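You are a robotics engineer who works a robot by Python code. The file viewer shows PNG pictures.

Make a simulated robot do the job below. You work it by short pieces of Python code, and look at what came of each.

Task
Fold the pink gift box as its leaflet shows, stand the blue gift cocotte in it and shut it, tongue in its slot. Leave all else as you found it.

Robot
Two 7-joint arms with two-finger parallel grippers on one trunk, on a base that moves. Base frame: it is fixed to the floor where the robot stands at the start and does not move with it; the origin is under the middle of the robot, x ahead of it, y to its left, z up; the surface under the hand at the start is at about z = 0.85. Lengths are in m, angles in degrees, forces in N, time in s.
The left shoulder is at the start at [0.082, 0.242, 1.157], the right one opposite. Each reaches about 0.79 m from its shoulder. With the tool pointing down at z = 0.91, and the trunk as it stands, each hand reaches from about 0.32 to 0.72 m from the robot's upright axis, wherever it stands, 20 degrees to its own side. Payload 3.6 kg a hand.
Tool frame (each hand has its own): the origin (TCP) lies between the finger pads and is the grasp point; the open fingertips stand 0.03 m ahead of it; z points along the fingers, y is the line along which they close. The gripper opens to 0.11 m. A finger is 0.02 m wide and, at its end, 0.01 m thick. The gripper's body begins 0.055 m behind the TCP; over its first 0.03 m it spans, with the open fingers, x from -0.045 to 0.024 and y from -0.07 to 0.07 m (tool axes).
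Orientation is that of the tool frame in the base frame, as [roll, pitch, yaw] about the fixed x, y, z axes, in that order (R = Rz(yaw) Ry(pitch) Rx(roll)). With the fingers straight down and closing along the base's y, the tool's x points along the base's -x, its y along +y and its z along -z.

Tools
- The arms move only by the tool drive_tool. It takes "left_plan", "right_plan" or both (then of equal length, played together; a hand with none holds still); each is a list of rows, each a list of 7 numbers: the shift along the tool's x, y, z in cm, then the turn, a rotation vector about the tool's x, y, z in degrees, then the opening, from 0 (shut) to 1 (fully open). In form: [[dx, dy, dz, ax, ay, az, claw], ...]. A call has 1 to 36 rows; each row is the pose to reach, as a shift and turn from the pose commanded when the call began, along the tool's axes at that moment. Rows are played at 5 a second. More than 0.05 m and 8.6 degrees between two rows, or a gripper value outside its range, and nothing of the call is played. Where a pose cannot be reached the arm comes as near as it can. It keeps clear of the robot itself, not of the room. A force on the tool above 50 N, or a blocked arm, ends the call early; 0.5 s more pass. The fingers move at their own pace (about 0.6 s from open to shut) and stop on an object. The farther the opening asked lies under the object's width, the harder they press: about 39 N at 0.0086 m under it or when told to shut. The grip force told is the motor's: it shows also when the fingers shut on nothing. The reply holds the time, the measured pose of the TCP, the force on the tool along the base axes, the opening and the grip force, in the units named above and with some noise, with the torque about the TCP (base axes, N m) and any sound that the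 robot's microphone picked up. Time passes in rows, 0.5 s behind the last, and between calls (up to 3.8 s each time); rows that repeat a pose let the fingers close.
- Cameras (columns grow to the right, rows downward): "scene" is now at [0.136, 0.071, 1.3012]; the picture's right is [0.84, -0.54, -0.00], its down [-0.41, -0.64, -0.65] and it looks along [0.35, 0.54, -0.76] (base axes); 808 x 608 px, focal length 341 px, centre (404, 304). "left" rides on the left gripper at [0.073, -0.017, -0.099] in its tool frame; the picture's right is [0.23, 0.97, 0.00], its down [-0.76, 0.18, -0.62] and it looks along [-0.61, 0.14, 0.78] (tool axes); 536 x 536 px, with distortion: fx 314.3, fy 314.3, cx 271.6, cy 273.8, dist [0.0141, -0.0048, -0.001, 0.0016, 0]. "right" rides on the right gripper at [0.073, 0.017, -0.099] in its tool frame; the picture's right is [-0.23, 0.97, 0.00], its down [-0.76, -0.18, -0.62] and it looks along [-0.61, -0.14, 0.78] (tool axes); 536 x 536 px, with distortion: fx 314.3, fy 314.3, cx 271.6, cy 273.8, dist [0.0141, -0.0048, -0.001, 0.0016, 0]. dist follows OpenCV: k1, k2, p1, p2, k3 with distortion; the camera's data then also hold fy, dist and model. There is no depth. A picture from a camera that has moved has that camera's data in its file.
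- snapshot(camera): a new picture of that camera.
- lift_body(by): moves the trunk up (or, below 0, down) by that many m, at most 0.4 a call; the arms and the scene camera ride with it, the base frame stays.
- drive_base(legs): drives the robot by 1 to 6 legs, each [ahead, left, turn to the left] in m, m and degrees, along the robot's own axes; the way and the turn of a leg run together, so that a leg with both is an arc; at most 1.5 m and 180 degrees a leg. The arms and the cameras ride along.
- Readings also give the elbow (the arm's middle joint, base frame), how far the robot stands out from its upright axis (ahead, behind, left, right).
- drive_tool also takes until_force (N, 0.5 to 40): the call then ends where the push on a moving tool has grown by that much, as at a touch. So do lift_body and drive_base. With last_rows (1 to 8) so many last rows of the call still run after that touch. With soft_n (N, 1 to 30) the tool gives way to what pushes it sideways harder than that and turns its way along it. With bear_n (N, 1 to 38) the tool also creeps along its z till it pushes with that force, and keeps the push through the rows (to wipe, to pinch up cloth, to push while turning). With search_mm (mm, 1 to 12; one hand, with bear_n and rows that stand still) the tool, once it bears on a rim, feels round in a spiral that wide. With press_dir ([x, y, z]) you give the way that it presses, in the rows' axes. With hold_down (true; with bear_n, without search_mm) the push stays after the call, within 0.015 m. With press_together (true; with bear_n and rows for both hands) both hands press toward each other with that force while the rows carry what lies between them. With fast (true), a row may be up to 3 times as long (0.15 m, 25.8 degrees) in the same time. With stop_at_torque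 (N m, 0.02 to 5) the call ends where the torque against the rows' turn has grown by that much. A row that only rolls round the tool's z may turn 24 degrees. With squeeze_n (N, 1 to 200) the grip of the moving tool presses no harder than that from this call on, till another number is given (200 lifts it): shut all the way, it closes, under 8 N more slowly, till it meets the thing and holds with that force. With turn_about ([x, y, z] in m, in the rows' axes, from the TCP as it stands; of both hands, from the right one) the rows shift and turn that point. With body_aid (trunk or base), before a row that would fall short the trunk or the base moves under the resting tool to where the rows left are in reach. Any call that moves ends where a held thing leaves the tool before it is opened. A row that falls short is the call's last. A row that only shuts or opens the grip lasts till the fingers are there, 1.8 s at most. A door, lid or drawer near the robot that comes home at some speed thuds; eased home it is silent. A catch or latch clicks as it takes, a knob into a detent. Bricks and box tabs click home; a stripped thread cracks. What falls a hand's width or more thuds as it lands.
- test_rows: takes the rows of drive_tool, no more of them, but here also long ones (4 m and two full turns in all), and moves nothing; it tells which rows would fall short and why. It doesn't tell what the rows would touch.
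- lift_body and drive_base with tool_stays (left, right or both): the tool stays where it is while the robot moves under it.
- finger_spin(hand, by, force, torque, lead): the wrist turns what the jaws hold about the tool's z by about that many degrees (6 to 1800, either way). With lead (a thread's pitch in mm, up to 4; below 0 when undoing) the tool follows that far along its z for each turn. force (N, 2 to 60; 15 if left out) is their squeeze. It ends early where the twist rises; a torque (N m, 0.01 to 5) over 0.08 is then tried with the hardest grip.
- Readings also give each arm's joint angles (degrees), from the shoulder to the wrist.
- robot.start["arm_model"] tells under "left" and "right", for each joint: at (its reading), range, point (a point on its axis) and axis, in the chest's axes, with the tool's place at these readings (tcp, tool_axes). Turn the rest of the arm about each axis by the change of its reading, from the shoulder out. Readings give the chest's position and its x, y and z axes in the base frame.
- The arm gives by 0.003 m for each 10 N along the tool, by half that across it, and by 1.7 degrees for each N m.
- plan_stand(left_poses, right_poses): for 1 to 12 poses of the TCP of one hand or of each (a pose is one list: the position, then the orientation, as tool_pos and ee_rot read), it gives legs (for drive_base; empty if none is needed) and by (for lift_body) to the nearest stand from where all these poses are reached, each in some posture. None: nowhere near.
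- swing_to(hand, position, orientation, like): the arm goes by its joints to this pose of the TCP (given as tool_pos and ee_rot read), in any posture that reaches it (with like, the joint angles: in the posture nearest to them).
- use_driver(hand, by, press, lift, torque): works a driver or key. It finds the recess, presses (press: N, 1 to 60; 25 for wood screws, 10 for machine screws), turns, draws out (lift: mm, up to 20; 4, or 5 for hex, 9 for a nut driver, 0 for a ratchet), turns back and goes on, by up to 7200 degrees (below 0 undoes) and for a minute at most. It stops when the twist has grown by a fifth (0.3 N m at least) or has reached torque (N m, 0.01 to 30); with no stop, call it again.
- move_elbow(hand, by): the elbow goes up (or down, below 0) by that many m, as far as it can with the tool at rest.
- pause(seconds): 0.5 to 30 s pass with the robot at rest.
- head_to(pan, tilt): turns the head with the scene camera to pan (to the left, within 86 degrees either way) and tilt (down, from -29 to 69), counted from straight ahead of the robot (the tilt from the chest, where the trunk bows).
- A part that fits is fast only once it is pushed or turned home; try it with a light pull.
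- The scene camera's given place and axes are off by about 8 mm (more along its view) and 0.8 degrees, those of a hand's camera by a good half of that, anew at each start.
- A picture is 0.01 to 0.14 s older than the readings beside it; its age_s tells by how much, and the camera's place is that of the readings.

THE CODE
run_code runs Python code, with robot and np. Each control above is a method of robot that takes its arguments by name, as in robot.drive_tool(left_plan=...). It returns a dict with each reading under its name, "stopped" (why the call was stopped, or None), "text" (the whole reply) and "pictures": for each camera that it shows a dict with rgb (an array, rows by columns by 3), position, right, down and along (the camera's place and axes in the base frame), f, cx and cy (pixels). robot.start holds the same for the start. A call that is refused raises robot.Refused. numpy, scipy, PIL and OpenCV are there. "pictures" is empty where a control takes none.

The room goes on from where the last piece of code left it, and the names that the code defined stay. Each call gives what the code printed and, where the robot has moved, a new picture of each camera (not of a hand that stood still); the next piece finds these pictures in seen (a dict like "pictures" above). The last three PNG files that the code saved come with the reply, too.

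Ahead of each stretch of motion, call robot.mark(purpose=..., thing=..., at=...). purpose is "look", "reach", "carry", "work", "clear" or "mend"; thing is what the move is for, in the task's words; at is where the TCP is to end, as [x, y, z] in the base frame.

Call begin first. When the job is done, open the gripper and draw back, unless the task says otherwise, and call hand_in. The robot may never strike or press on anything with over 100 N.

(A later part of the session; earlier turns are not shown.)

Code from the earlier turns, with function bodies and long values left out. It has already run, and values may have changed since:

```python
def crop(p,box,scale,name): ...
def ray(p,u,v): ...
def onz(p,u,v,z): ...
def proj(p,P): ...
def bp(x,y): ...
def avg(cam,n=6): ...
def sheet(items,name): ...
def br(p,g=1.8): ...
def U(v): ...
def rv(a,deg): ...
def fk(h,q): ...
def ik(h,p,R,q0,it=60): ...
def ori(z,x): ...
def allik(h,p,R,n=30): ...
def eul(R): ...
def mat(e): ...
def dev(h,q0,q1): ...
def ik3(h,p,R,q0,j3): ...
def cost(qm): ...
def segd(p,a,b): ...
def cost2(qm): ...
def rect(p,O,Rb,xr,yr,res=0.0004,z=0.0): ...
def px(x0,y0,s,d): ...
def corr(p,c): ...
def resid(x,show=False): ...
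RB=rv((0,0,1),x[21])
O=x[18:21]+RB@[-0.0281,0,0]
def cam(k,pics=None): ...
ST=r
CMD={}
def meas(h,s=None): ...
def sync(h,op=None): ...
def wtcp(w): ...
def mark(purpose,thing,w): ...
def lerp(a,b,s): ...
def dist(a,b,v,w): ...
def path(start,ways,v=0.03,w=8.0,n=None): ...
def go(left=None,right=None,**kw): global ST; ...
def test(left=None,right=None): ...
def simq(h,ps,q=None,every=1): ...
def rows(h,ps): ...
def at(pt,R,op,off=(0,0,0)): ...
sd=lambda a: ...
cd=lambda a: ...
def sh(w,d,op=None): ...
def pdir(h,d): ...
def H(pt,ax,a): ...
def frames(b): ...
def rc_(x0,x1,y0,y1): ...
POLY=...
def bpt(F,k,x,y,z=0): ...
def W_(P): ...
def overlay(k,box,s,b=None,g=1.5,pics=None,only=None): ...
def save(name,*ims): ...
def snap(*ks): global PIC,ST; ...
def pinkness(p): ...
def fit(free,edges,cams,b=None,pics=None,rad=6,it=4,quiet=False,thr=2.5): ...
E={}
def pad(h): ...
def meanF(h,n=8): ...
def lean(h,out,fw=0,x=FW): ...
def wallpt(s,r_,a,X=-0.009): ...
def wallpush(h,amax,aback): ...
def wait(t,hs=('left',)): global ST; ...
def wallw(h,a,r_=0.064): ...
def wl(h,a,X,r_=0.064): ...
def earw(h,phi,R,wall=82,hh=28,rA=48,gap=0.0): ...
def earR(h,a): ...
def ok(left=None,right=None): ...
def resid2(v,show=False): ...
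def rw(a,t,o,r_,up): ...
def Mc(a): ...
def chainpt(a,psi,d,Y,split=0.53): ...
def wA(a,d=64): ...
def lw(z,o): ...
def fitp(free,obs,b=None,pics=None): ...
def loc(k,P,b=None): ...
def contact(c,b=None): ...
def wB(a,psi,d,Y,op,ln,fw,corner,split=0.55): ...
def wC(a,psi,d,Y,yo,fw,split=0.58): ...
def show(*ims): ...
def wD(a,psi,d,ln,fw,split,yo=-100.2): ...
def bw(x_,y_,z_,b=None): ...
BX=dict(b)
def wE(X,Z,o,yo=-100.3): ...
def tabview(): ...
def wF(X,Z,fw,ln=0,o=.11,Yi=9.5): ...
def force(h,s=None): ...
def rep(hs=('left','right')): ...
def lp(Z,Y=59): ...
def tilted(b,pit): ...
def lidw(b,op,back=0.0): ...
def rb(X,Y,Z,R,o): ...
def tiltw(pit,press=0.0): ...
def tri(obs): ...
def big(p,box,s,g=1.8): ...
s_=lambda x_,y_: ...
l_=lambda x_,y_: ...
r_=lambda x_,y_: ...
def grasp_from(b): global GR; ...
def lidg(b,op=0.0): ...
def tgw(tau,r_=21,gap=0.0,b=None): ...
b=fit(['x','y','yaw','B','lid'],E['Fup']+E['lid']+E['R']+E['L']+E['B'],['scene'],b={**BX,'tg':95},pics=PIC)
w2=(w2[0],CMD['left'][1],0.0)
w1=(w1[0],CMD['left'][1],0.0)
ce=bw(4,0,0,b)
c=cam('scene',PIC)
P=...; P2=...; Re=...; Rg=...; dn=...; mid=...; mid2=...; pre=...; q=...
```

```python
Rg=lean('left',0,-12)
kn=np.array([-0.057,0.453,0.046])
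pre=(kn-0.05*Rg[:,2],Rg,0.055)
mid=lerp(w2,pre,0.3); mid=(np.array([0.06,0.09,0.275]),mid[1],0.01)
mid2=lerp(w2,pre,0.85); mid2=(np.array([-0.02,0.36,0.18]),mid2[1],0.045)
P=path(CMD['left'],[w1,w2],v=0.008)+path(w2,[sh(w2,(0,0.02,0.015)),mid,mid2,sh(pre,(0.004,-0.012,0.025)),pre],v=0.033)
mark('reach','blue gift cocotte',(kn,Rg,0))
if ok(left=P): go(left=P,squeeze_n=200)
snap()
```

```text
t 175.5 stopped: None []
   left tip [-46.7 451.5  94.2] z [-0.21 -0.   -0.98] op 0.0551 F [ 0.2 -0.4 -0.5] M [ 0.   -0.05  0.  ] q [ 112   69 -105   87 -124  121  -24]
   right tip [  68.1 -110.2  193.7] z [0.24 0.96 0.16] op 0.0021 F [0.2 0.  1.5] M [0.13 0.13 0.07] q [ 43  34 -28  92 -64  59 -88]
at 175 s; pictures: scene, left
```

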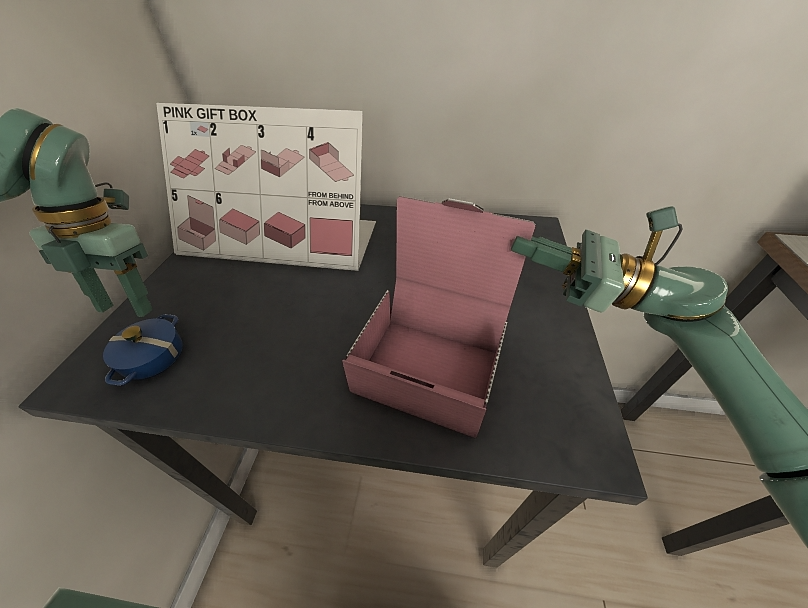

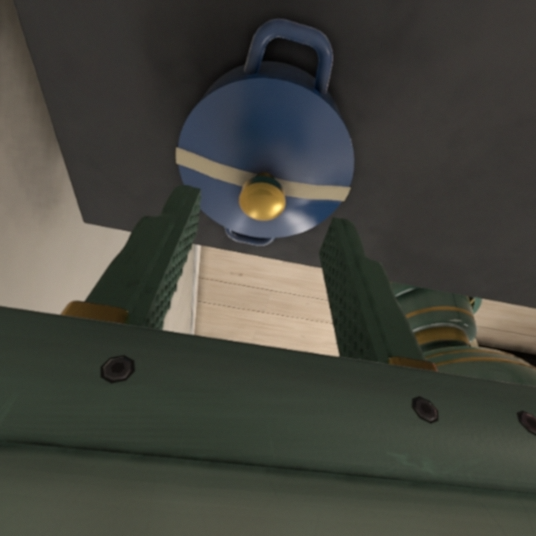

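```python
cs,cl,cr=cam('scene',PIC),cam('left',PIC),cam('right',PIC)
print('knob',tri([(cs,(80+306/6-.5,290+252/6-.5)),(cl,(262,201))]))
print('band R',tri([(cs,(80+536/6-.5,290+333/6-.5)),(cl,(348,194))]))
print('band L',tri([(cs,(80+185/6-.5,290+291/6-.5)),(cl,(176,155))]))
print('handle far',tri([(cs,(80+540/6-.5,290+152/6-.5)),(cl,(297,31))]))
print('handle near',tri([(cs,(80+200/6-.5,290+555/6-.5)),(cl,(249,241))]))
show(big(PIC['left'],(160,0,380,260),3.5,1.3),big(PIC['right'],(150,90,290,270),5,1.3))
```

```text
knob (array([-62.8, 451.3,  60.8]), [np.float64(0.5), np.float64(0.5)])
band R (array([-62.9, 399.4,  36.4]), [np.float64(1.0), np.float64(1.0)])
band L (array([-63.3, 503.2,  35.9]), [np.float64(0.3), np.float64(0.3)])
handle far (array([  5.3, 451.6,  24.5]), [np.float64(0.1), np.float64(0.1)])
handle near (array([-130.8,  450.7,   25. ]), [np.float64(0.9), np.float64(0.9)])
at 175 s; pictures: s34.png
```

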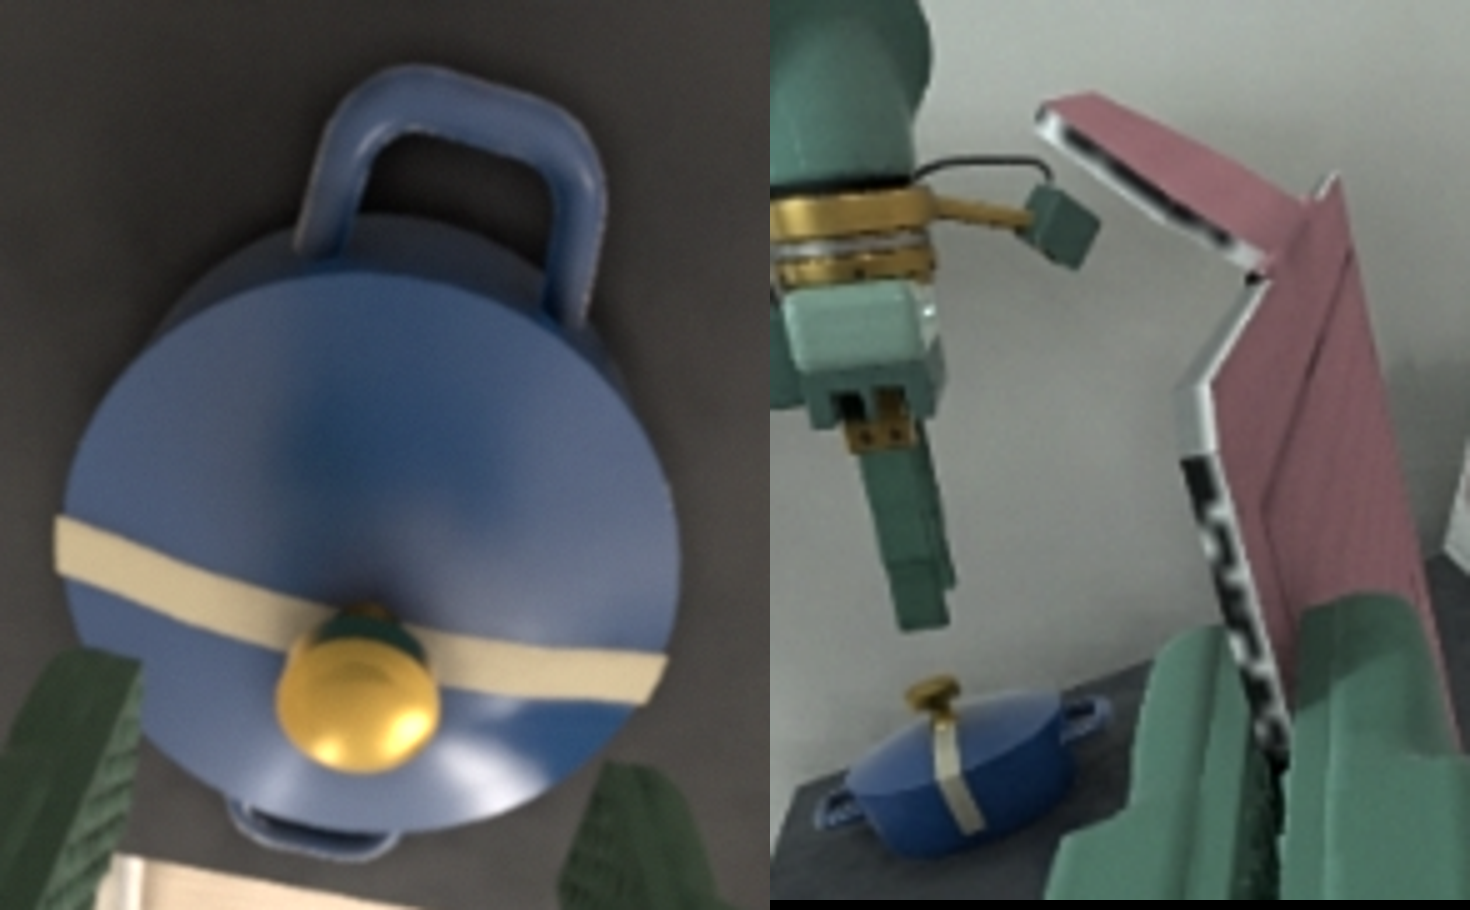

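```python
def onpl(c,uv,ax,val):
    o,d=ray(c,*uv); o=RB.T@(o-O)*1000; d=RB.T@d; return (o+d*(val-o[ax])/d[ax]).round(1)
print(onpl(cl,(160+369/3.5-.5,603/3.5-.5),0,-58.5))
print(onpl(cs,(80+358/6-.5,290+305/6-.5),1,447))
print(onpl(cr,(150+940/5-770/5-.5,90+722/5-.5),1,447),onpl(cr,(150+932/5-770/5-.5,90+686/5-.5),1,451.3))
bt=fitp(['tg'],[('right',('tg',336.5,-15,-1),np.array([150+(1043-770)/5-.5,90+118/5-.5])),('right',('tg',308.5,-28,-1),np.array([150+(1260-770)/5-.5,90+268/5-.5]))],b={**BX,'tg':55},pics=PIC)
```

```text
[-58.5 451.7  38.9]
[-65.2 447.   42.3]
[-60.2 447.   47.3] [-57.5 451.3  62.5]
{'tg': 52.8} res [-0.4 -0.2 -0.1 -4. ]
at 175 s; pictures: none, as the robot has not moved
```

```python
kn=np.array([-0.0648,0.4525,0.0490])
g0=(kn,Rg,0.045)
P=path(CMD['left'],[sh(g0,(0.001,0,0.010),0.05)],v=0.015)+[sh(g0,(0,0,0.003),0.047),g0,sh(g0,(0,0,0),0.034),sh(g0,(0,0,0),0.0)]
if ok(left=P): go(left=P)
print({k:ST[k] for k in ST if 'grip' in k})
if 0.015<ST['left_opening']<0.027 and not ST['stopped']:
    ce=bw(4,0,0,b)
    mark('carry','blue gift cocotte',(ce+(0,0,0.051),rv((0,0,1),77)@Rg,0))
    go(left=[sh(g0,(0,0,0.004),0),sh(g0,(0,0,0.012),0),sh(g0,(0,-0.003,0.025),0)])
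snap()
```

```text
t 177.7 stopped: None []
   left tip [-66.  450.7  48.3] z [-0.21  0.   -0.98] op 0.0242 F [ 0.7 -0.2  0.1] M [ 0.06 -0.03 -0.05] q [ 105   72 -104   91 -122  113  -19]
   right tip [  68.2 -110.3  193.8] z [0.24 0.96 0.16] op 0.0021 F [ 0.1 -0.7  1.7] M [0.12 0.14 0.07] q [ 43  34 -28  92 -64  58 -88]
{}
t 178.7 stopped: None []
   left tip [-65.6 450.   74.3] z [-0.21 -0.   -0.98] op 0.0242 F [-0.2 -0.2 -5.8] M [ 0.03 -0.01  0.03] q [ 108   73 -104   92 -124  118  -21]
   right tip [  67.1 -109.2  194.1] z [0.24 0.96 0.16] op 0.0021 F [-0.6 -1.2  2. ] M [0.13 0.11 0.07] q [ 43  34 -28  92 -64  59 -88]
at 179 s; pictures: scene, left
```

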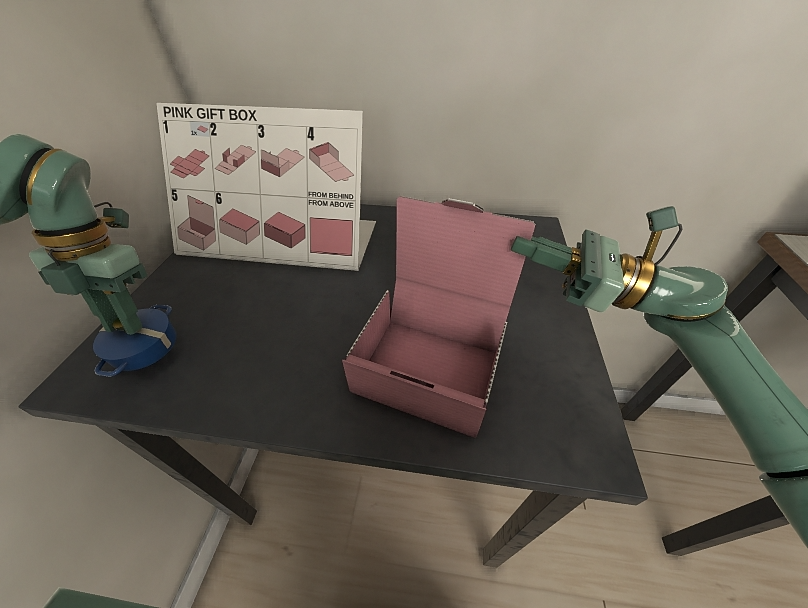

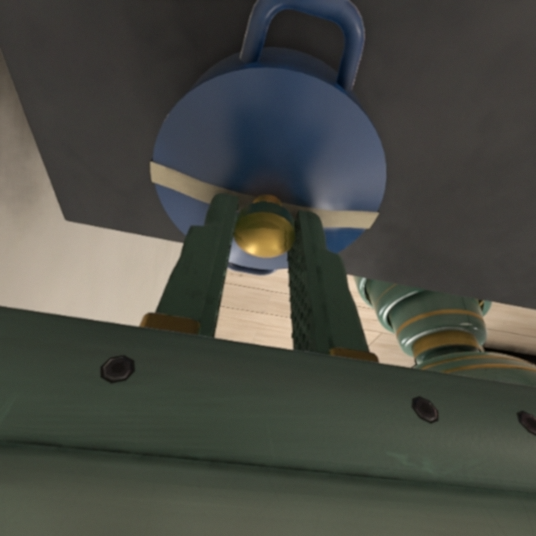

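```python
b=fit(['x','y','yaw','B','lid'],E['Fup']+E['lid']+E['tslot'],['scene'],b=b,pics=PIC)
yw=90+b['yaw']; Re=rv((0,0,1),yw)@Rg
ce=bw(4,-3,0,b); ch=bw(2,-3,0,b)
ways=[(np.array([-0.063,0.43,0.11]),rv((0,0,1),3)@Rg,0),(np.array([-0.055,0.36,0.15]),rv((0,0,1),16)@Rg,0),(np.array([-0.04,0.24,0.168]),rv((0,0,1),42)@Rg,0),
      (bw(-4,70,168,b),rv((0,0,1),yw-4)@Rg,0),(bw(1,15,160,b),Re,0)]
P=path(CMD['left'],ways,v=0.033)
P+=path(P[-1],[(ch+(0,0,0.145),Re,0),(ce+(0,0,0.066),Re,0)],v=0.02)+[(ce+(0,0,z),Re,0) for z in (0.058,0.054,0.0515,0.050)]
print(len(P)); mark('carry','blue gift cocotte',P[-1])
if abs(b['x']+30.6)<4 and abs(b['y']+8.8)<4 and ok(left=P): go(left=P)
snap()
```

```text
['scene'] {'x': -30.1, 'y': -7.4, 'yaw': -13.3, 'B': 67.2, 'lid': 18.0} n 168 med 0.02
25
t 183.9 stopped: None []
   left tip [-26.2 -12.2  50.4] z [-0.05 -0.2  -0.98] op 0.0242 F [1.6 1.5 2.6] M [ 0.01  0.18 -0.03] q [  86   19  -80   95 -130  104  118]
   right tip [  67.1 -109.3  194.1] z [0.25 0.96 0.16] op 0.0021 F [0.8 0.4 2.8] M [-0.09  0.2   0.04] q [ 43  34 -28  91 -64  59 -88]
at 184 s; pictures: scene, left
```

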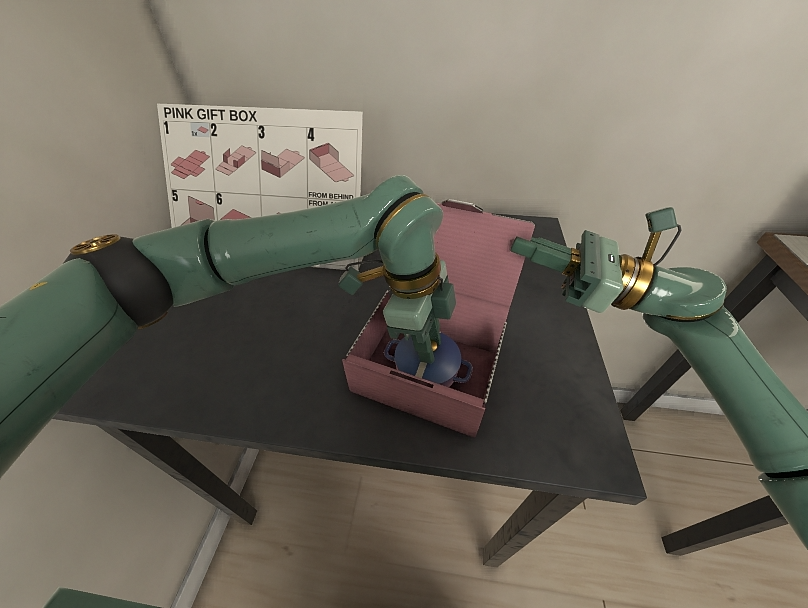

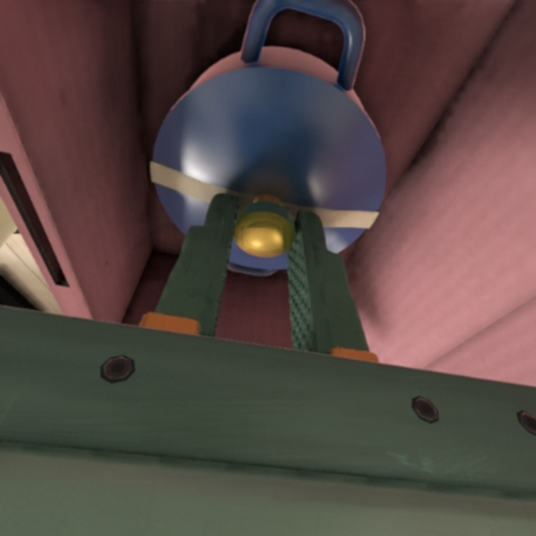

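```python
b=fit(['x','y','yaw'],E['Fup']+E['tslot'],['scene'],b=b,pics=PIC)
b['tg']=53
grasp_from(b)
offR=CMD['right'][0]-meas('right')[0]; print(offR)
Rz=rv((0,0,1),b['yaw'])
from scipy.interpolate import PchipInterpolator as PC
kB=[(85.2,67.2),(110,63),(140,57),(158,54.5),(163.3,54.5),(165.5,60),(166.5,72),(166.8,82),(166.8,89)]
def st(a,B): return {**b,'B':B,'lid':a-B}
for a,B in kB:
    s_=st(a,B); F=frames(s_)
    print(a,B,round(a-B,1),'hand',loc('base',lidg(s_)[0],s_).round(),'tongue tip',loc('base',bpt(F,'tg',336.5,0,0),s_).round(),'corner clr',loc('lid',bw(74,-96,83,s_),s_).round(1))
PR=path(CMD['right'],[sh(lidg(st(a,B)),offR*0.5) for a,B in kB[1:]],v=0.012,w=5)
print(len(PR)); simq('right',PR,every=3); print(ok(right=PR))
RL=Rz@rv((0,-1,0),25)@rv((0,0,1),90)@Rg
print(RL.round(2))
sb=(bw(-112,0,122,b),RL,0.0)
c0=CMD['left']
PL=[sh(c0,(0,0,0),0.036),sh(c0,(0,0,0.003),0.05)]
PL+=path(PL[-1],[sh(c0,(0,0.003,0.035),0.05),(bw(-30,3,118,b),lerp(c0,sb,.35)[1],0.04),(bw(-70,2,126,b),lerp(c0,sb,.7)[1],0.02),sb],v=0.025)
print(len(PL)); simq('left',PL,every=3); print(ok(left=PL))
print([ (n,p_) for n,p_ in POLY if n in('lid','tg','L','r1','eL')])
```

```text
['scene'] {'x': -29.6, 'y': -7.0, 'yaw': -13.5} n 88 med 0.02
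[[  0.987   0.019   0.157 275.829]
 [ -0.157  -0.005   0.988 -76.905]
 [  0.02   -1.     -0.002  -1.376]
 [  0.      0.      0.      1.   ]]
[ 0.0016 -0.0021  0.0011]
85.2 67.2 18.0 hand [118. -77. 194.] tongue tip [ 99.   0. 245.] corner clr [161.4 -96.   33.2]
110 63 47 hand [ 75. -77. 185.] tongue tip [ 36.   0. 223.] corner clr [180.  -96.   34.3]
140 57 83 hand [ 33. -77. 147.] tongue tip [-19.   0. 160.] corner clr [203.7 -96.   21.5]
158 54.5 103.5 hand [ 18. -77. 114.] tongue tip [-37.   0. 111.] corner clr [212.1 -96.    6.3]
163.3 54.5 108.8 hand [ 14. -77. 104.] tongue tip [-40.   0.  96.] corner clr [212.5 -96.    1.5]
165.5 60 105.5 hand [  6. -77. 104.] tongue tip [-47.   0.  94.] corner clr [204.6 -96.    2.1]
166.5 72 94.5 hand [-11. -77. 110.] tongue tip [-64.   0.  98.] corner clr [186.9 -96.    4.6]
166.8 82 84.8 hand [-26. -77. 112.] tongue tip [-79.   0. 101.] corner clr [171.8 -96.    4.4]
166.8 89 77.8 hand [-36. -77. 113.] tongue tip [-90.   0. 102.] corner clr [161.4 -96.    2.9]
20
0 [  60. -109.  193.] [ 42.  33. -27.  92. -64.  59. -93.] el [-0.26 -0.42  0.09] 
3 [  34. -102.  188.] [  38.   34.  -25.   97.  -67.   61. -107.] el [-0.27 -0.42  0.08] 
6 [ 12. -97. 173.] [  34.   33.  -23.   99.  -70.   64. -122.] el [-0.28 -0.42  0.07] 
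9 [ -8. -92. 154.] [  31.   31.  -21.  101.  -75.   67. -138.] el [-0.3  -0.41  0.06] 
12 [-23. -89. 129.] [  27.   30.  -19.  101.  -79.   71. -155.] el [-0.31 -0.4   0.05] 
15 [-37. -85. 105.] [  24.   28.  -18.  102.  -84.   74. -171.] el [-0.32 -0.4   0.04] 
18 [-71. -77. 113.] [  18.   29.  -17.  111.  -86.   72. -168.] el [-0.35 -0.4   0.04] 
19 [-82. -74. 114.] [  17.   29.  -16.  113.  -86.   70. -167.] el [-0.36 -0.4   0.04] 
True
[[ 0.31  0.88  0.35]
 [ 0.93 -0.21 -0.3 ]
 [-0.19  0.42 -0.89]]
9
0 [-27. -11.  50.] [  88.   20.  -83.   95. -126.  101.  120.] el [-0.12  0.3   0.25] 
3 [-38.  -4.  96.] [  98.   23.  -87.  102. -119.   97.  126.] el [-0.12  0.32  0.3 ] 
6 [-94.  11. 125.] [ 101.   31.  -86.  128. -130.   94.  145.] el [-0.14  0.36  0.32] 
8 [-139.   19.  122.] [  99.   32.  -87.  143. -145.  100.  155.] el [-0.14  0.36  0.31] 
True
[('r1', [(-171.3, -94.5), (-161, -94.5), (-161, 94.5), (-171.3, 94.5)]), ('r1', [(-168.2, -29.5), (-162.8, -29.5), (-162.8, 29.5), (-168.2, 29.5)]), ('lid', [(160.6, -96.4), (307.5, -96.4), (307.5, 96.4), (160.6, 96.4)]), ('tg', [(308.5, 28), (318, 28), (336.4, 15), (336.4, -15), (318, -28), (308.5, -28)]), ('L', [(-71.3, 96), (71.3, 96), (71.3, 179.1), (-71.3, 179.1)]), ('eL', [(-71.3, 100), (-126, 100.4), (-126, 167.5), (-106.4, 177.6), (-71.3, 177.6)])]
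at 184 s; pictures: scene
```

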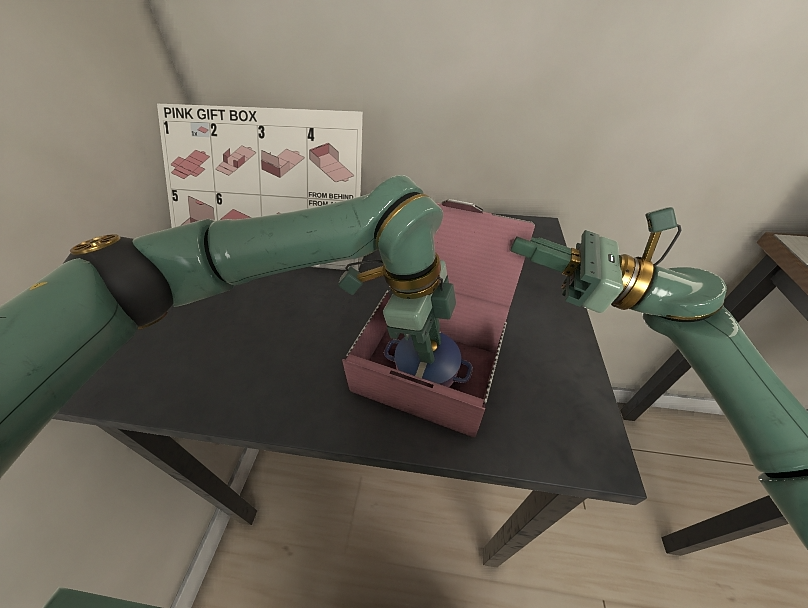

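```python
RL=Rz@lean('left',20,8)
sb=(bw(-112,0,120,b),RL,0.0)
PL=[sh(c0,(0,0,0),0.036),sh(c0,(0,0,0.003),0.05)]
PL+=path(PL[-1],[sh(c0,(0,0.003,0.025),0.05),(bw(-8,3,110,b),lerp(c0,sb,.2)[1],0.045),(bw(-45,3,126,b),lerp(c0,sb,.5)[1],0.03),(bw(-85,2,126,b),lerp(c0,sb,.8)[1],0.01),sb],v=0.025)
print(len(PL)); q=simq('left',PL,every=3); print(ok(left=PL))
PR2=PR+[lidg(st(a,89.5)) for a in (169,172,175,177)]
print(ok(right=PR2)); simq('right',PR2,every=40)
print(robot.test_rows(right_plan=rows('right',PR2)))
```

```text
15
0 [-27. -11.  50.] [  88.   20.  -83.   95. -126.  101.  120.] el [-0.12  0.3   0.25] 
3 [-31.  -6.  90.] [  98.   22.  -88.   98. -116.   96.  116.] el [-0.12  0.31  0.3 ] 
6 [-53.   2. 117.] [ 104.   26.  -91.  107. -111.   91.  102.] el [-0.13  0.33  0.33] 
9 [-84.   9. 126.] [ 108.   30.  -93.  117. -110.   85.   88.] el [-0.14  0.36  0.34] 
12 [-116.   16.  125.] [ 108.   34.  -94.  127. -111.   80.   73.] el [-0.15  0.38  0.35] 
14 [-139.   19.  120.] [ 108.   37.  -95.  132. -112.   77.   63.] el [-0.15  0.39  0.34] 
True
right hand would fall short: row 23, 24 (row 23: joint 7 at its end (1 is at the shoulder); short by 0.005 m and 3.0 degrees; another posture of the arm reaches the last pose; with body_aid the robot looks for a place from which the rows are in reach)
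False
0 [  60. -109.  193.] [ 42.  33. -27.  92. -64.  59. -93.] el [-0.26 -0.42  0.09] 
21 [-86. -73. 103.] [  16.   29.  -17.  113.  -87.   71. -171.] el [-0.36 -0.4   0.03] ERR 0.008
22 [-86. -72.  97.] [  15.   29.  -16.  113.  -88.   72. -171.] el [-0.37 -0.4   0.03] ERR 0.021
23 [-87. -72.  93.] [  15.   28.  -16.  112.  -89.   72. -171.] el [-0.37 -0.4   0.03] ERR 0.029
{'stopped': None, 'text': 'right hand would fall short: row 23, 24 (row 23: joint 7 at its end (1 is at the shoulder); short by 0.005 m and 3.0 degrees; another posture of the arm reaches the last pose; with body_aid the robot looks for a place from which the rows are in reach)', 'right hand would fall short': 'row 23, 24 (row 23: joint 7 at its end (1 is at the shoulder); short by 0.005 m and 3.0 degrees; another posture of the arm reaches the last pose; with body_aid the robot looks for a place from which the rows are in reach)', 'pictures': {}}
at 184 s; pictures: scene
```

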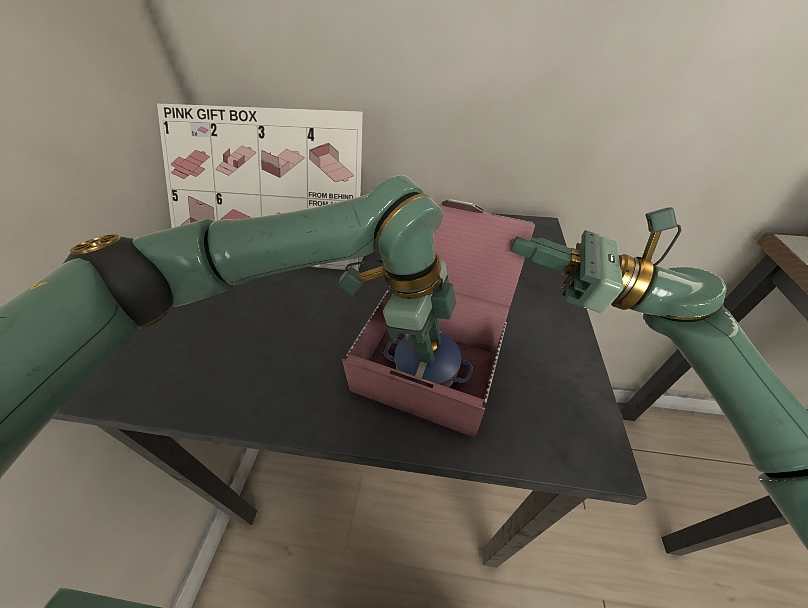

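```python
kB=[(85.2,67.2),(110,62),(140,55),(157,52),(161,52),(164.5,59),(166.3,72),(166.6,82),(166.6,89)]
def lg(a,B,op=0.0):
    return (lidg(st(a,B))[0]+offR*0.5,lidg(st(min(a,169.5),B))[1],op)
S_=[(a0+(a1-a0)*t,B0+(B1-B0)*t) for (a0,B0),(a1,B1),n in zip(kB,kB[1:],(5,5,3,2,2,2,2,2)) for t in np.arange(1,n+1)/n]
D=7
S2=[kB[0]]*D+S_
PR=[CMD['right']]*D+[lg(*s_) for s_ in S_]
PL2=PL+[PL[-1]]*(len(PR)-len(PL))
import itertools
HP=np.array([(x,y,z) for x in(-45,0,24) for y in(-70,-35,0,35,70) for z in(-85,-115,-150)]+[(73+x,-17+y,-129+z) for x in(-22,22) for y in(-22,22) for z in(-35,10)]+[(x,y,z) for x in(-12,12) for y in(-40,40) for z in(0,-40)])/1000
for i,(s_,w) in enumerate(zip(S2,PL2)):
    F=frames(st(*s_)); LP=np.array([bpt(F,'lid',x,y) for x in np.linspace(160,308,9) for y in np.linspace(-96,96,13)]+[bpt(F,'tg',336,y) for y in(-15,0,15)])
    Hh=w[0]+HP@w[1].T; print(i,round(1000*np.linalg.norm(LP[:,None]-Hh[None],axis=2).min()),end='; ')
print(len(PR),ok(left=PL2,right=PR))
```

```text
0 38; 1 38; 2 30; 3 36; 4 45; 5 49; 6 60; 7 62; 8 64; 9 66; 10 72; 11 72; 12 67; 13 66; 14 72; 15 75; 16 79; 17 81; 18 75; 19 72; 20 70; 21 70; 22 65; 23 61; 24 52; 25 44; 26 38; 27 32; 28 29; 29 26; 30 True
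at 184 s; pictures: scene
```

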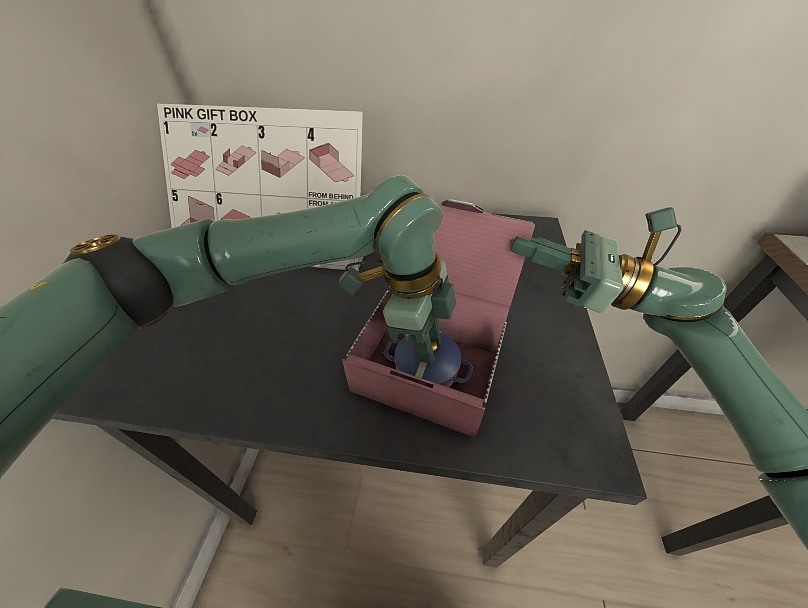

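```python
mark('clear','blue gift cocotte',PL2[D-1])
go(left=PL2[:D])
snap()
show(big(PIC['scene'],(330,270,530,450),4.5,1.3))
```

```text
t 186.8 stopped: None []
   left tip [-52.5   0.8 117.6] z [ 0.02 -0.23 -0.97] op 0.0382 F [0.1 0.4 0.5] M [-0.01 -0.06  0.03] q [  94   25  -79  108 -124  104   96]
   right tip [  66.9 -109.3  194.1] z [0.25 0.96 0.16] op 0.0021 F [ 0.6 -0.   1.3] M [0.05 0.1  0.01] q [ 43  34 -28  91 -64  59 -88]
at 187 s; pictures: scene, left, s35.png
```

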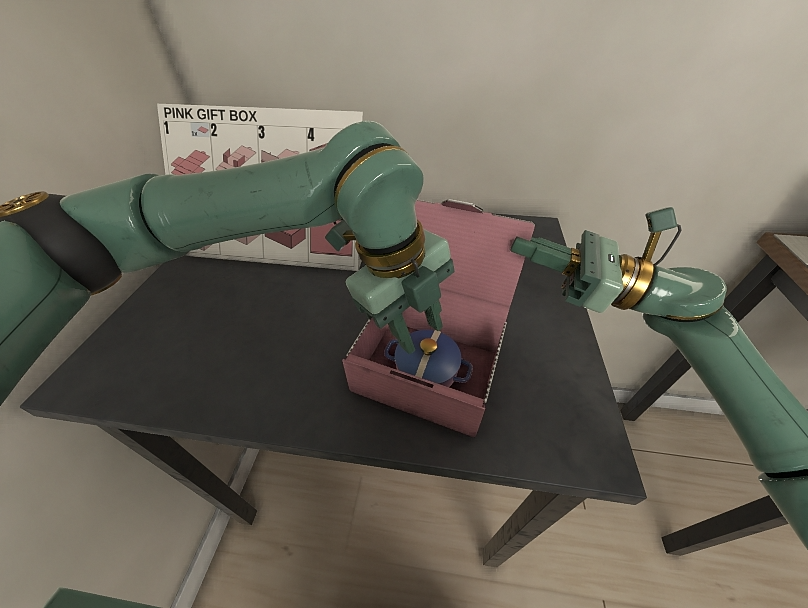

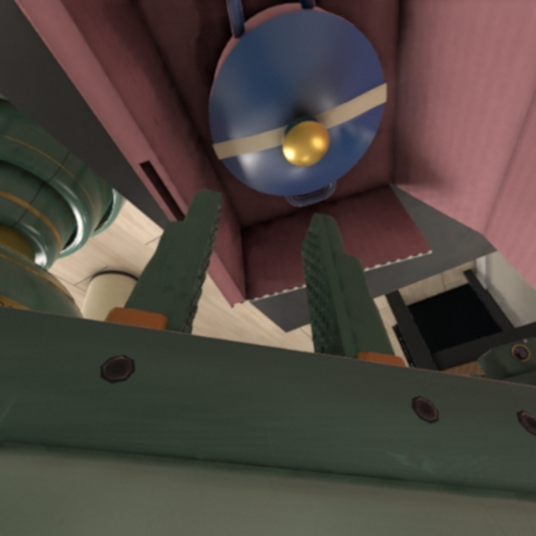

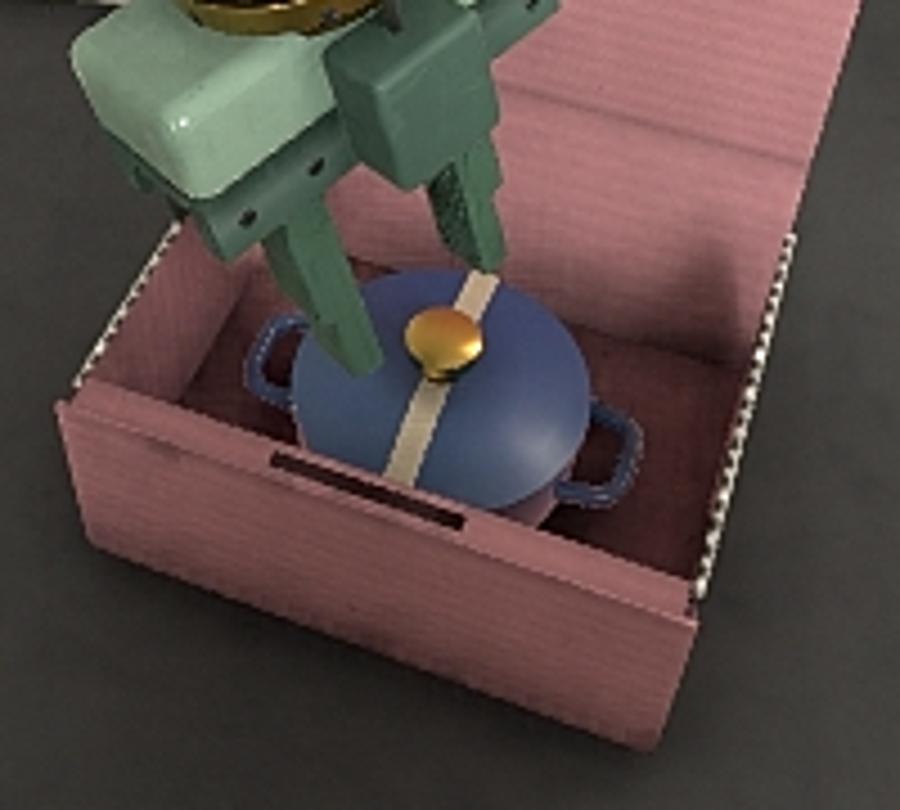

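```python
PIC_open=PIC
mark('work','lid of the pink gift box',PR[-1])
if ok(left=PL2[D:],right=PR[D:]): go(left=PL2[D:],right=PR[D:])
snap()
bb=st(166.6,89)
show(overlay('scene',(330,270,530,450),4.5,b=bb,pics=PIC,only=['lid','tg','r1','F']),overlay('right',(120,80,420,350),3,b=bb,pics=PIC,only=['lid','tg','r1','F']))
```

```text
t 192.4 stopped: None []
   left tip [-137.8   18.4  120.1] z [ 0.05 -0.36 -0.93] op 0.0 F [-0.6 -0.3 -1.4] M [-0.   -0.03  0.  ] q [  95   36  -81  132 -121   92   57]
   right tip [-83.3 -74.  113.4] z [0.09 1.   0.03] op 0.0021 F [ 1.1 -0.7 -2.9] M [-0.03  0.17 -0.23] q [  19   36  -23  114  -77   61 -167]
at 192 s; pictures: scene, right, left, s36.png
```

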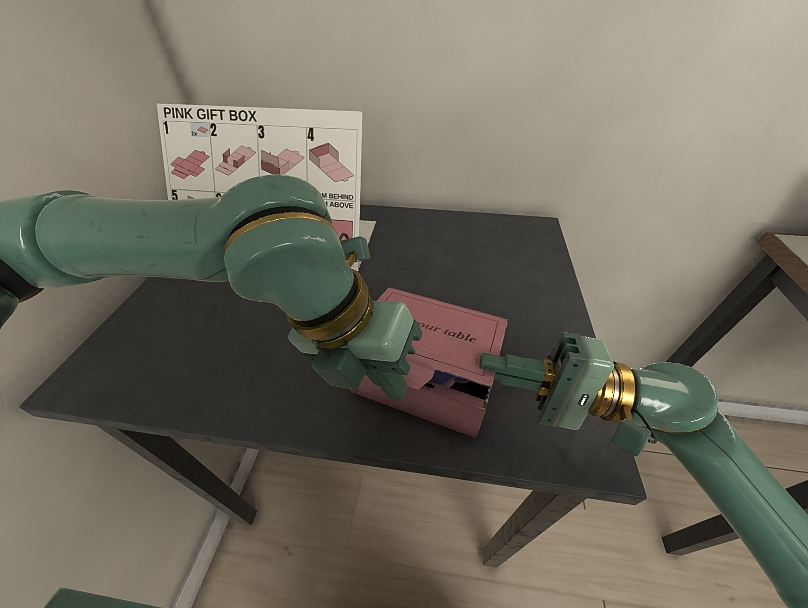

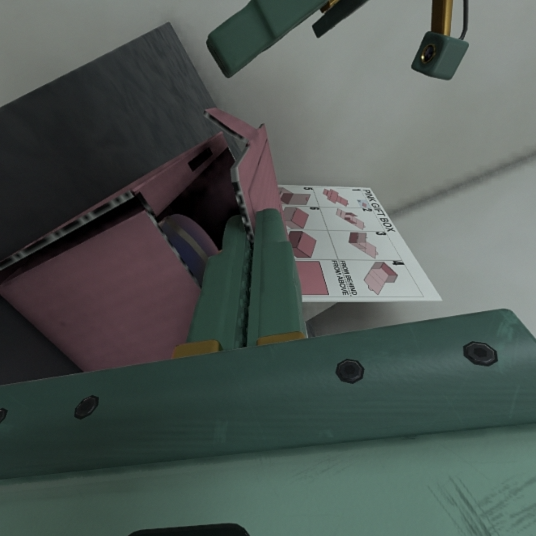

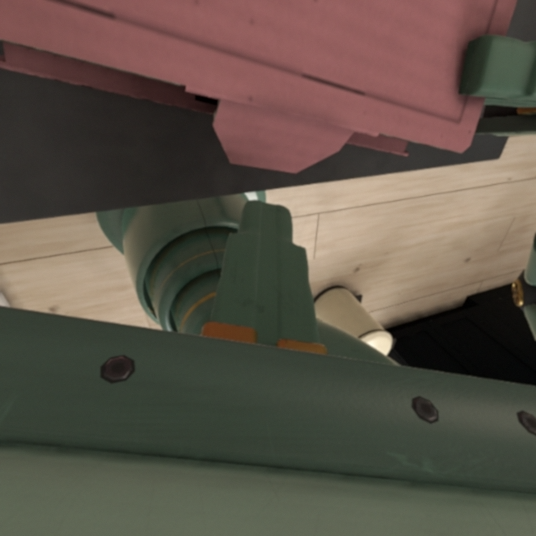

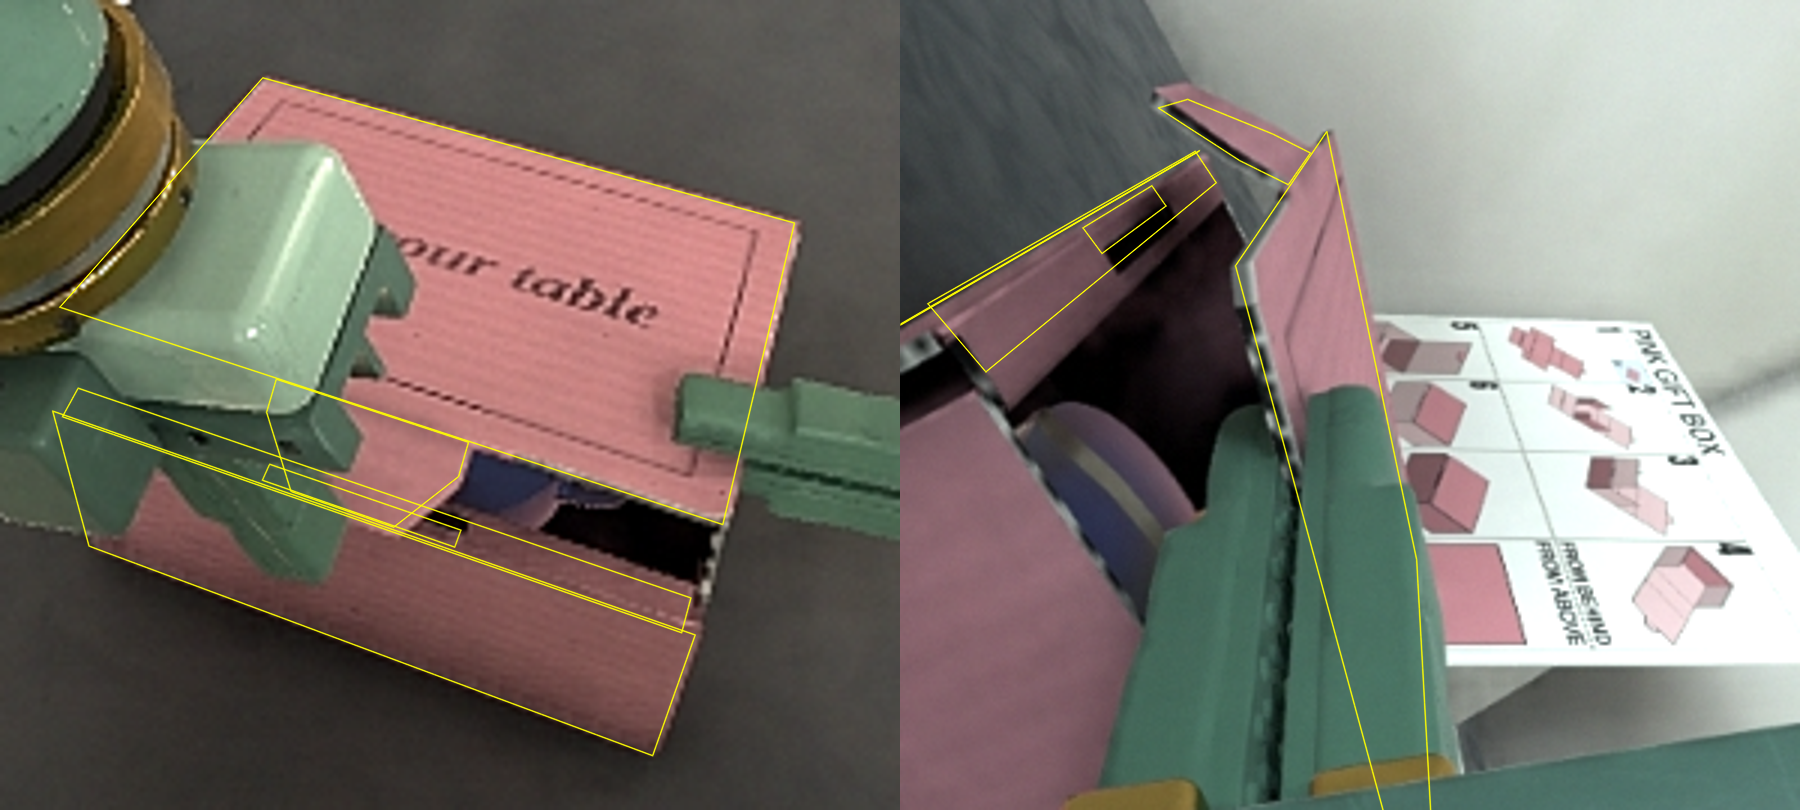

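```python
show(big(PIC['right'],(170,20,290,190),6,1.6),overlay('left',(150,50,420,240),3.6,b=bb,pics=PIC,only=['lid','tg','r1','F']))
show(big(PIC['right'],(100,130,230,240),8,1.8))
```

```text
at 192 s; pictures: s37.png, s38.png
```

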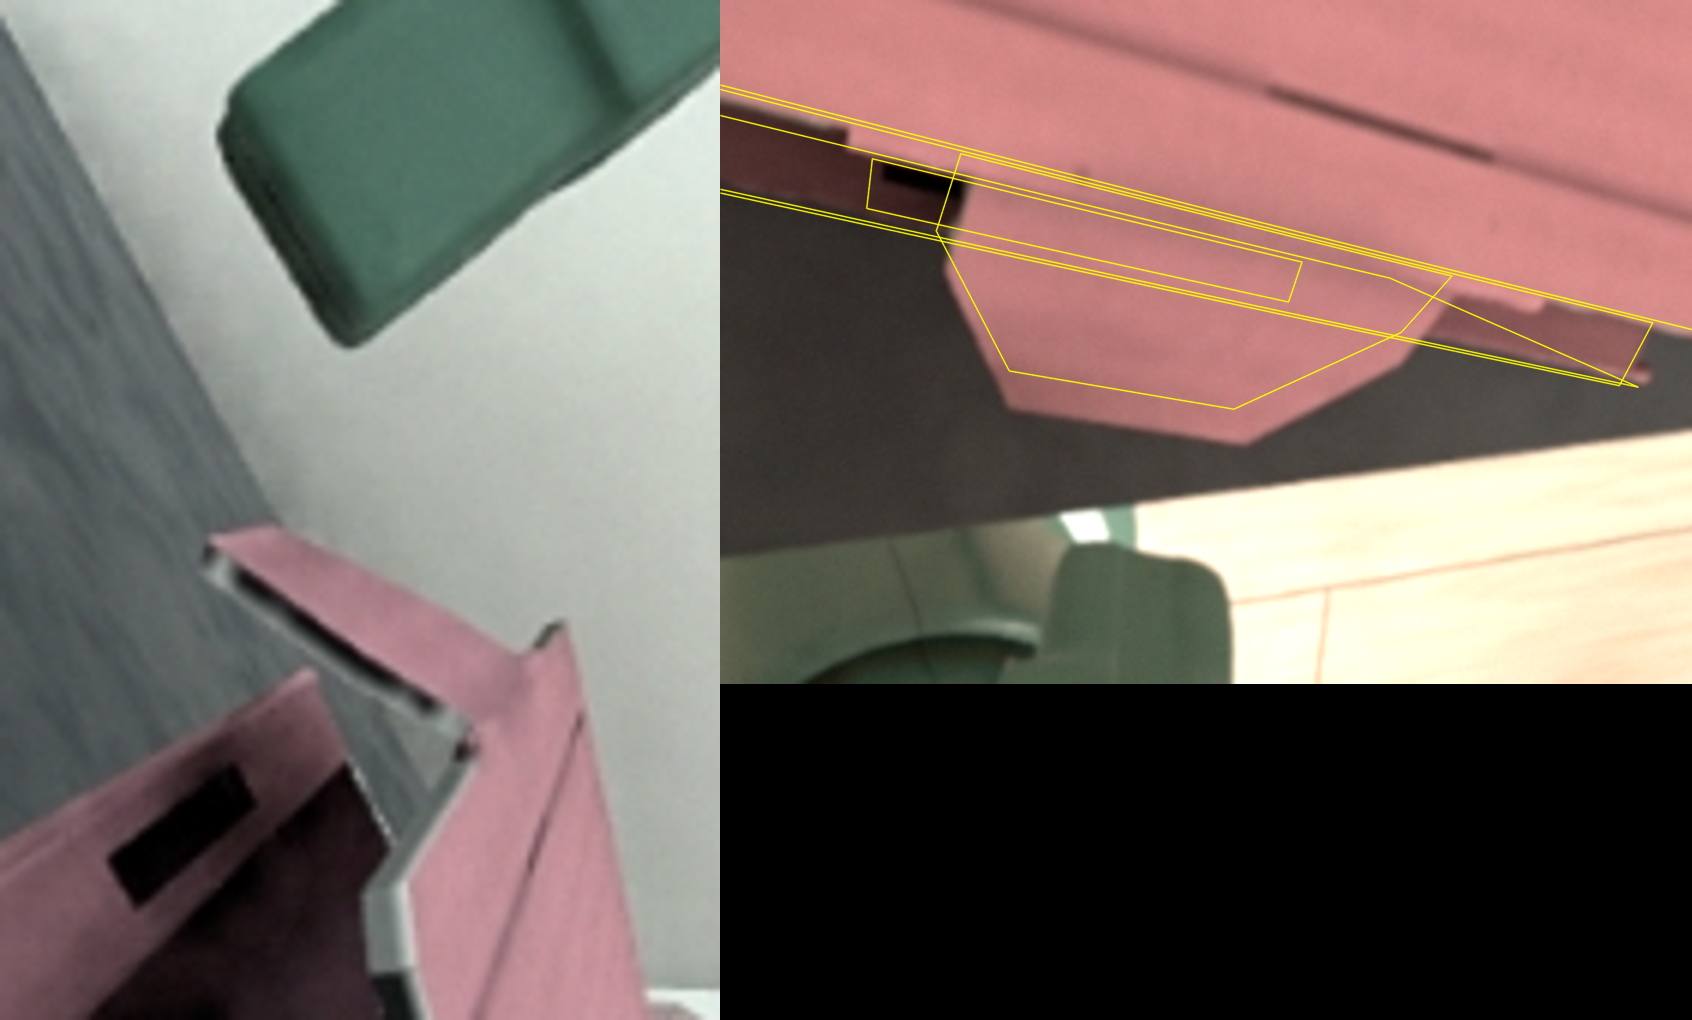

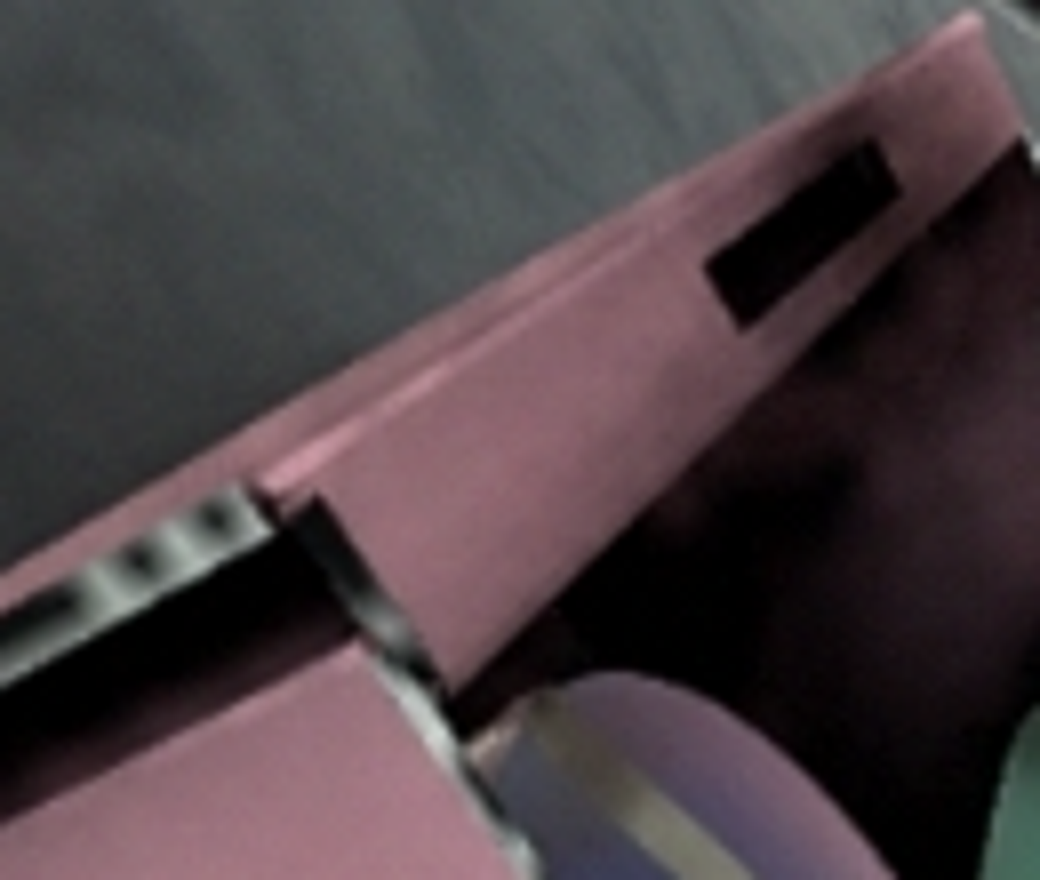

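```python
def onb(k,uv,ax,val,pics=None):
    o,d=ray(cam(k,pics or PIC),*uv); o_=loc('base',RB.T@(o-O),b); d=Rz.T@RB.T@d; return (o_+d*(val-o_[ax])/d[ax]).round(1)
def px(box,s,u,v): return (box[0]+u/s-.5,box[1]+v/s-.5)
A=lambda u,v: px((170,20),6,u,v)
for n,uv,y in [('slot near front',A(107,860),-29.5),('slot near back',A(138,909),-29.5),('slot far front',A(235,761),29.5),('slot far back',A(260,803),29.5),
               ('tongue tip near out',A(211,537),-15),('tongue tip far out',A(275,523),15),('tongue tip near in',A(202,562),-15),('root near out',A(474,722),-28),('root far out',A(522,655),28),
               ('lid corner top',A(408,878),-96.4),('lid corner bot',A(362,895),-96.4),('lid far corner top',A(565,622),96.4),
               ('finger back corner',A(347,349),7),('finger front corner',A(216,132),7)]:
    print(n,onb('right',uv,1,y))
print('cam',loc('base',RB.T@(cam('right',PIC)['position']-O),b).round(1))
p,R_,o=meas('left'); print([loc('base',p+R_@np.array(v)/1000,b).round(1) for v in((0,0,0),(10,-7,0),(-10,-7,0),(10,7,0))])
print(loc('base',meas('right')[0],b).round(1),loc('base',CMD['right'][0],b).round(1),loc('base',CMD['left'][0],b).round(1))
Lp=lambda u,v: px((150,50),3.6,u-720,v)
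cl,cr=cam('left',PIC),cam('right',PIC)
for n,a_,c_ in [('tip near',A(211,537),Lp(1247,443)),('tip far',A(275,523),Lp(1008,409)),('slot far front',A(235,761),Lp(882,180))]:
    t=tri([(cr,a_),(cl,c_)]); print(n,loc('base',t[0]/1000,b).round(1),t[1])
```

```text
slot near front [-73.1 -29.5  83.5]
slot near back [-68.1 -29.5  83.7]
slot far front [-73.6  29.5  83.9]
slot far back [-68.2  29.5  84.2]
tongue tip near out [-92.5 -15.  103.4]
tongue tip far out [-92.5  15.  103.9]
tongue tip near in [-91.1 -15.  101.6]
root near out [-68.7 -28.  120.1]
root far out [-69.   28.  120.6]
lid corner top [-67.2 -96.4 122. ]
lid corner bot [-67.6 -96.4 119.1]
lid far corner top [-66.9  96.4 121.2]
finger back corner [-102.     7.   119.6]
finger front corner [-122.4    7.   117. ]
cam [ -80.7 -213.   145.9]
[array([-111.1,   -0.6,  120.1]), array([-101.2,    6.5,  118.9]), array([-121. ,    5.5,  116.4]), array([-101.1,   -6.7,  123.7])]
[-36.5 -77.8 113.4] [-35.4 -77.7 114.2] [-112.    0.  120.]
tip near [-92.7 -17.2 104. ] [np.float64(0.3), np.float64(0.3)]
tip far [-93.   15.1 104. ] [np.float64(0.5), np.float64(0.5)]
slot far front [-74.1  28.4  84.2] [np.float64(0.4), np.float64(0.4)]
at 192 s; pictures: none, as the robot has not moved
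```

```python
RL2=Rz@lean('left',18,12)
def fc(x,z,y=5,R=None): return at(bw(x,y,z-0.8,b),RL2 if R is None else R,0.0,(0.010,-0.007,0))
def arc(hx,hz,th,r=19.5): return fc(hx-r*cd(th)-1.7*sd(th),hz-r*sd(th)+1.7*cd(th))
ths=[30,42,54,65,75,83,87.5]
PL=path(CMD['left'],[arc(-68.2,118.7,20)],n=2)
PR=[CMD['right']]*2
for i,th in enumerate(ths):
    t=(i+1)/len(ths)
    PL.append(arc(-68.2-1.2*t,118.7-3.3*t,th)); PR.append(lg(166.6+1.3*t,89+0.3*t))
mark('work','tongue of the pink gift box',PL[-1])
if ok(left=PL,right=PR): go(left=PL,right=PR)
snap()
show(big(PIC['right'],(160,80,290,200),8,1.7))
```

```text
t 194.5 stopped: None []
   left tip [-110.8    9.9   94.8] z [ 0.13 -0.34 -0.93] op 0.0 F [-1.1  1.2  0.8] M [-0.03  0.03 -0.01] q [  93   34  -85  128 -129   89   57]
   right tip [-83.1 -73.2 111.7] z [0.09 1.   0.03] op 0.0021 F [ 1.8 -1.4 -2.9] M [ 0.13  0.23 -0.21] q [  19   37  -24  114  -77   61 -168]
at 195 s; pictures: scene, left, s39.png
```

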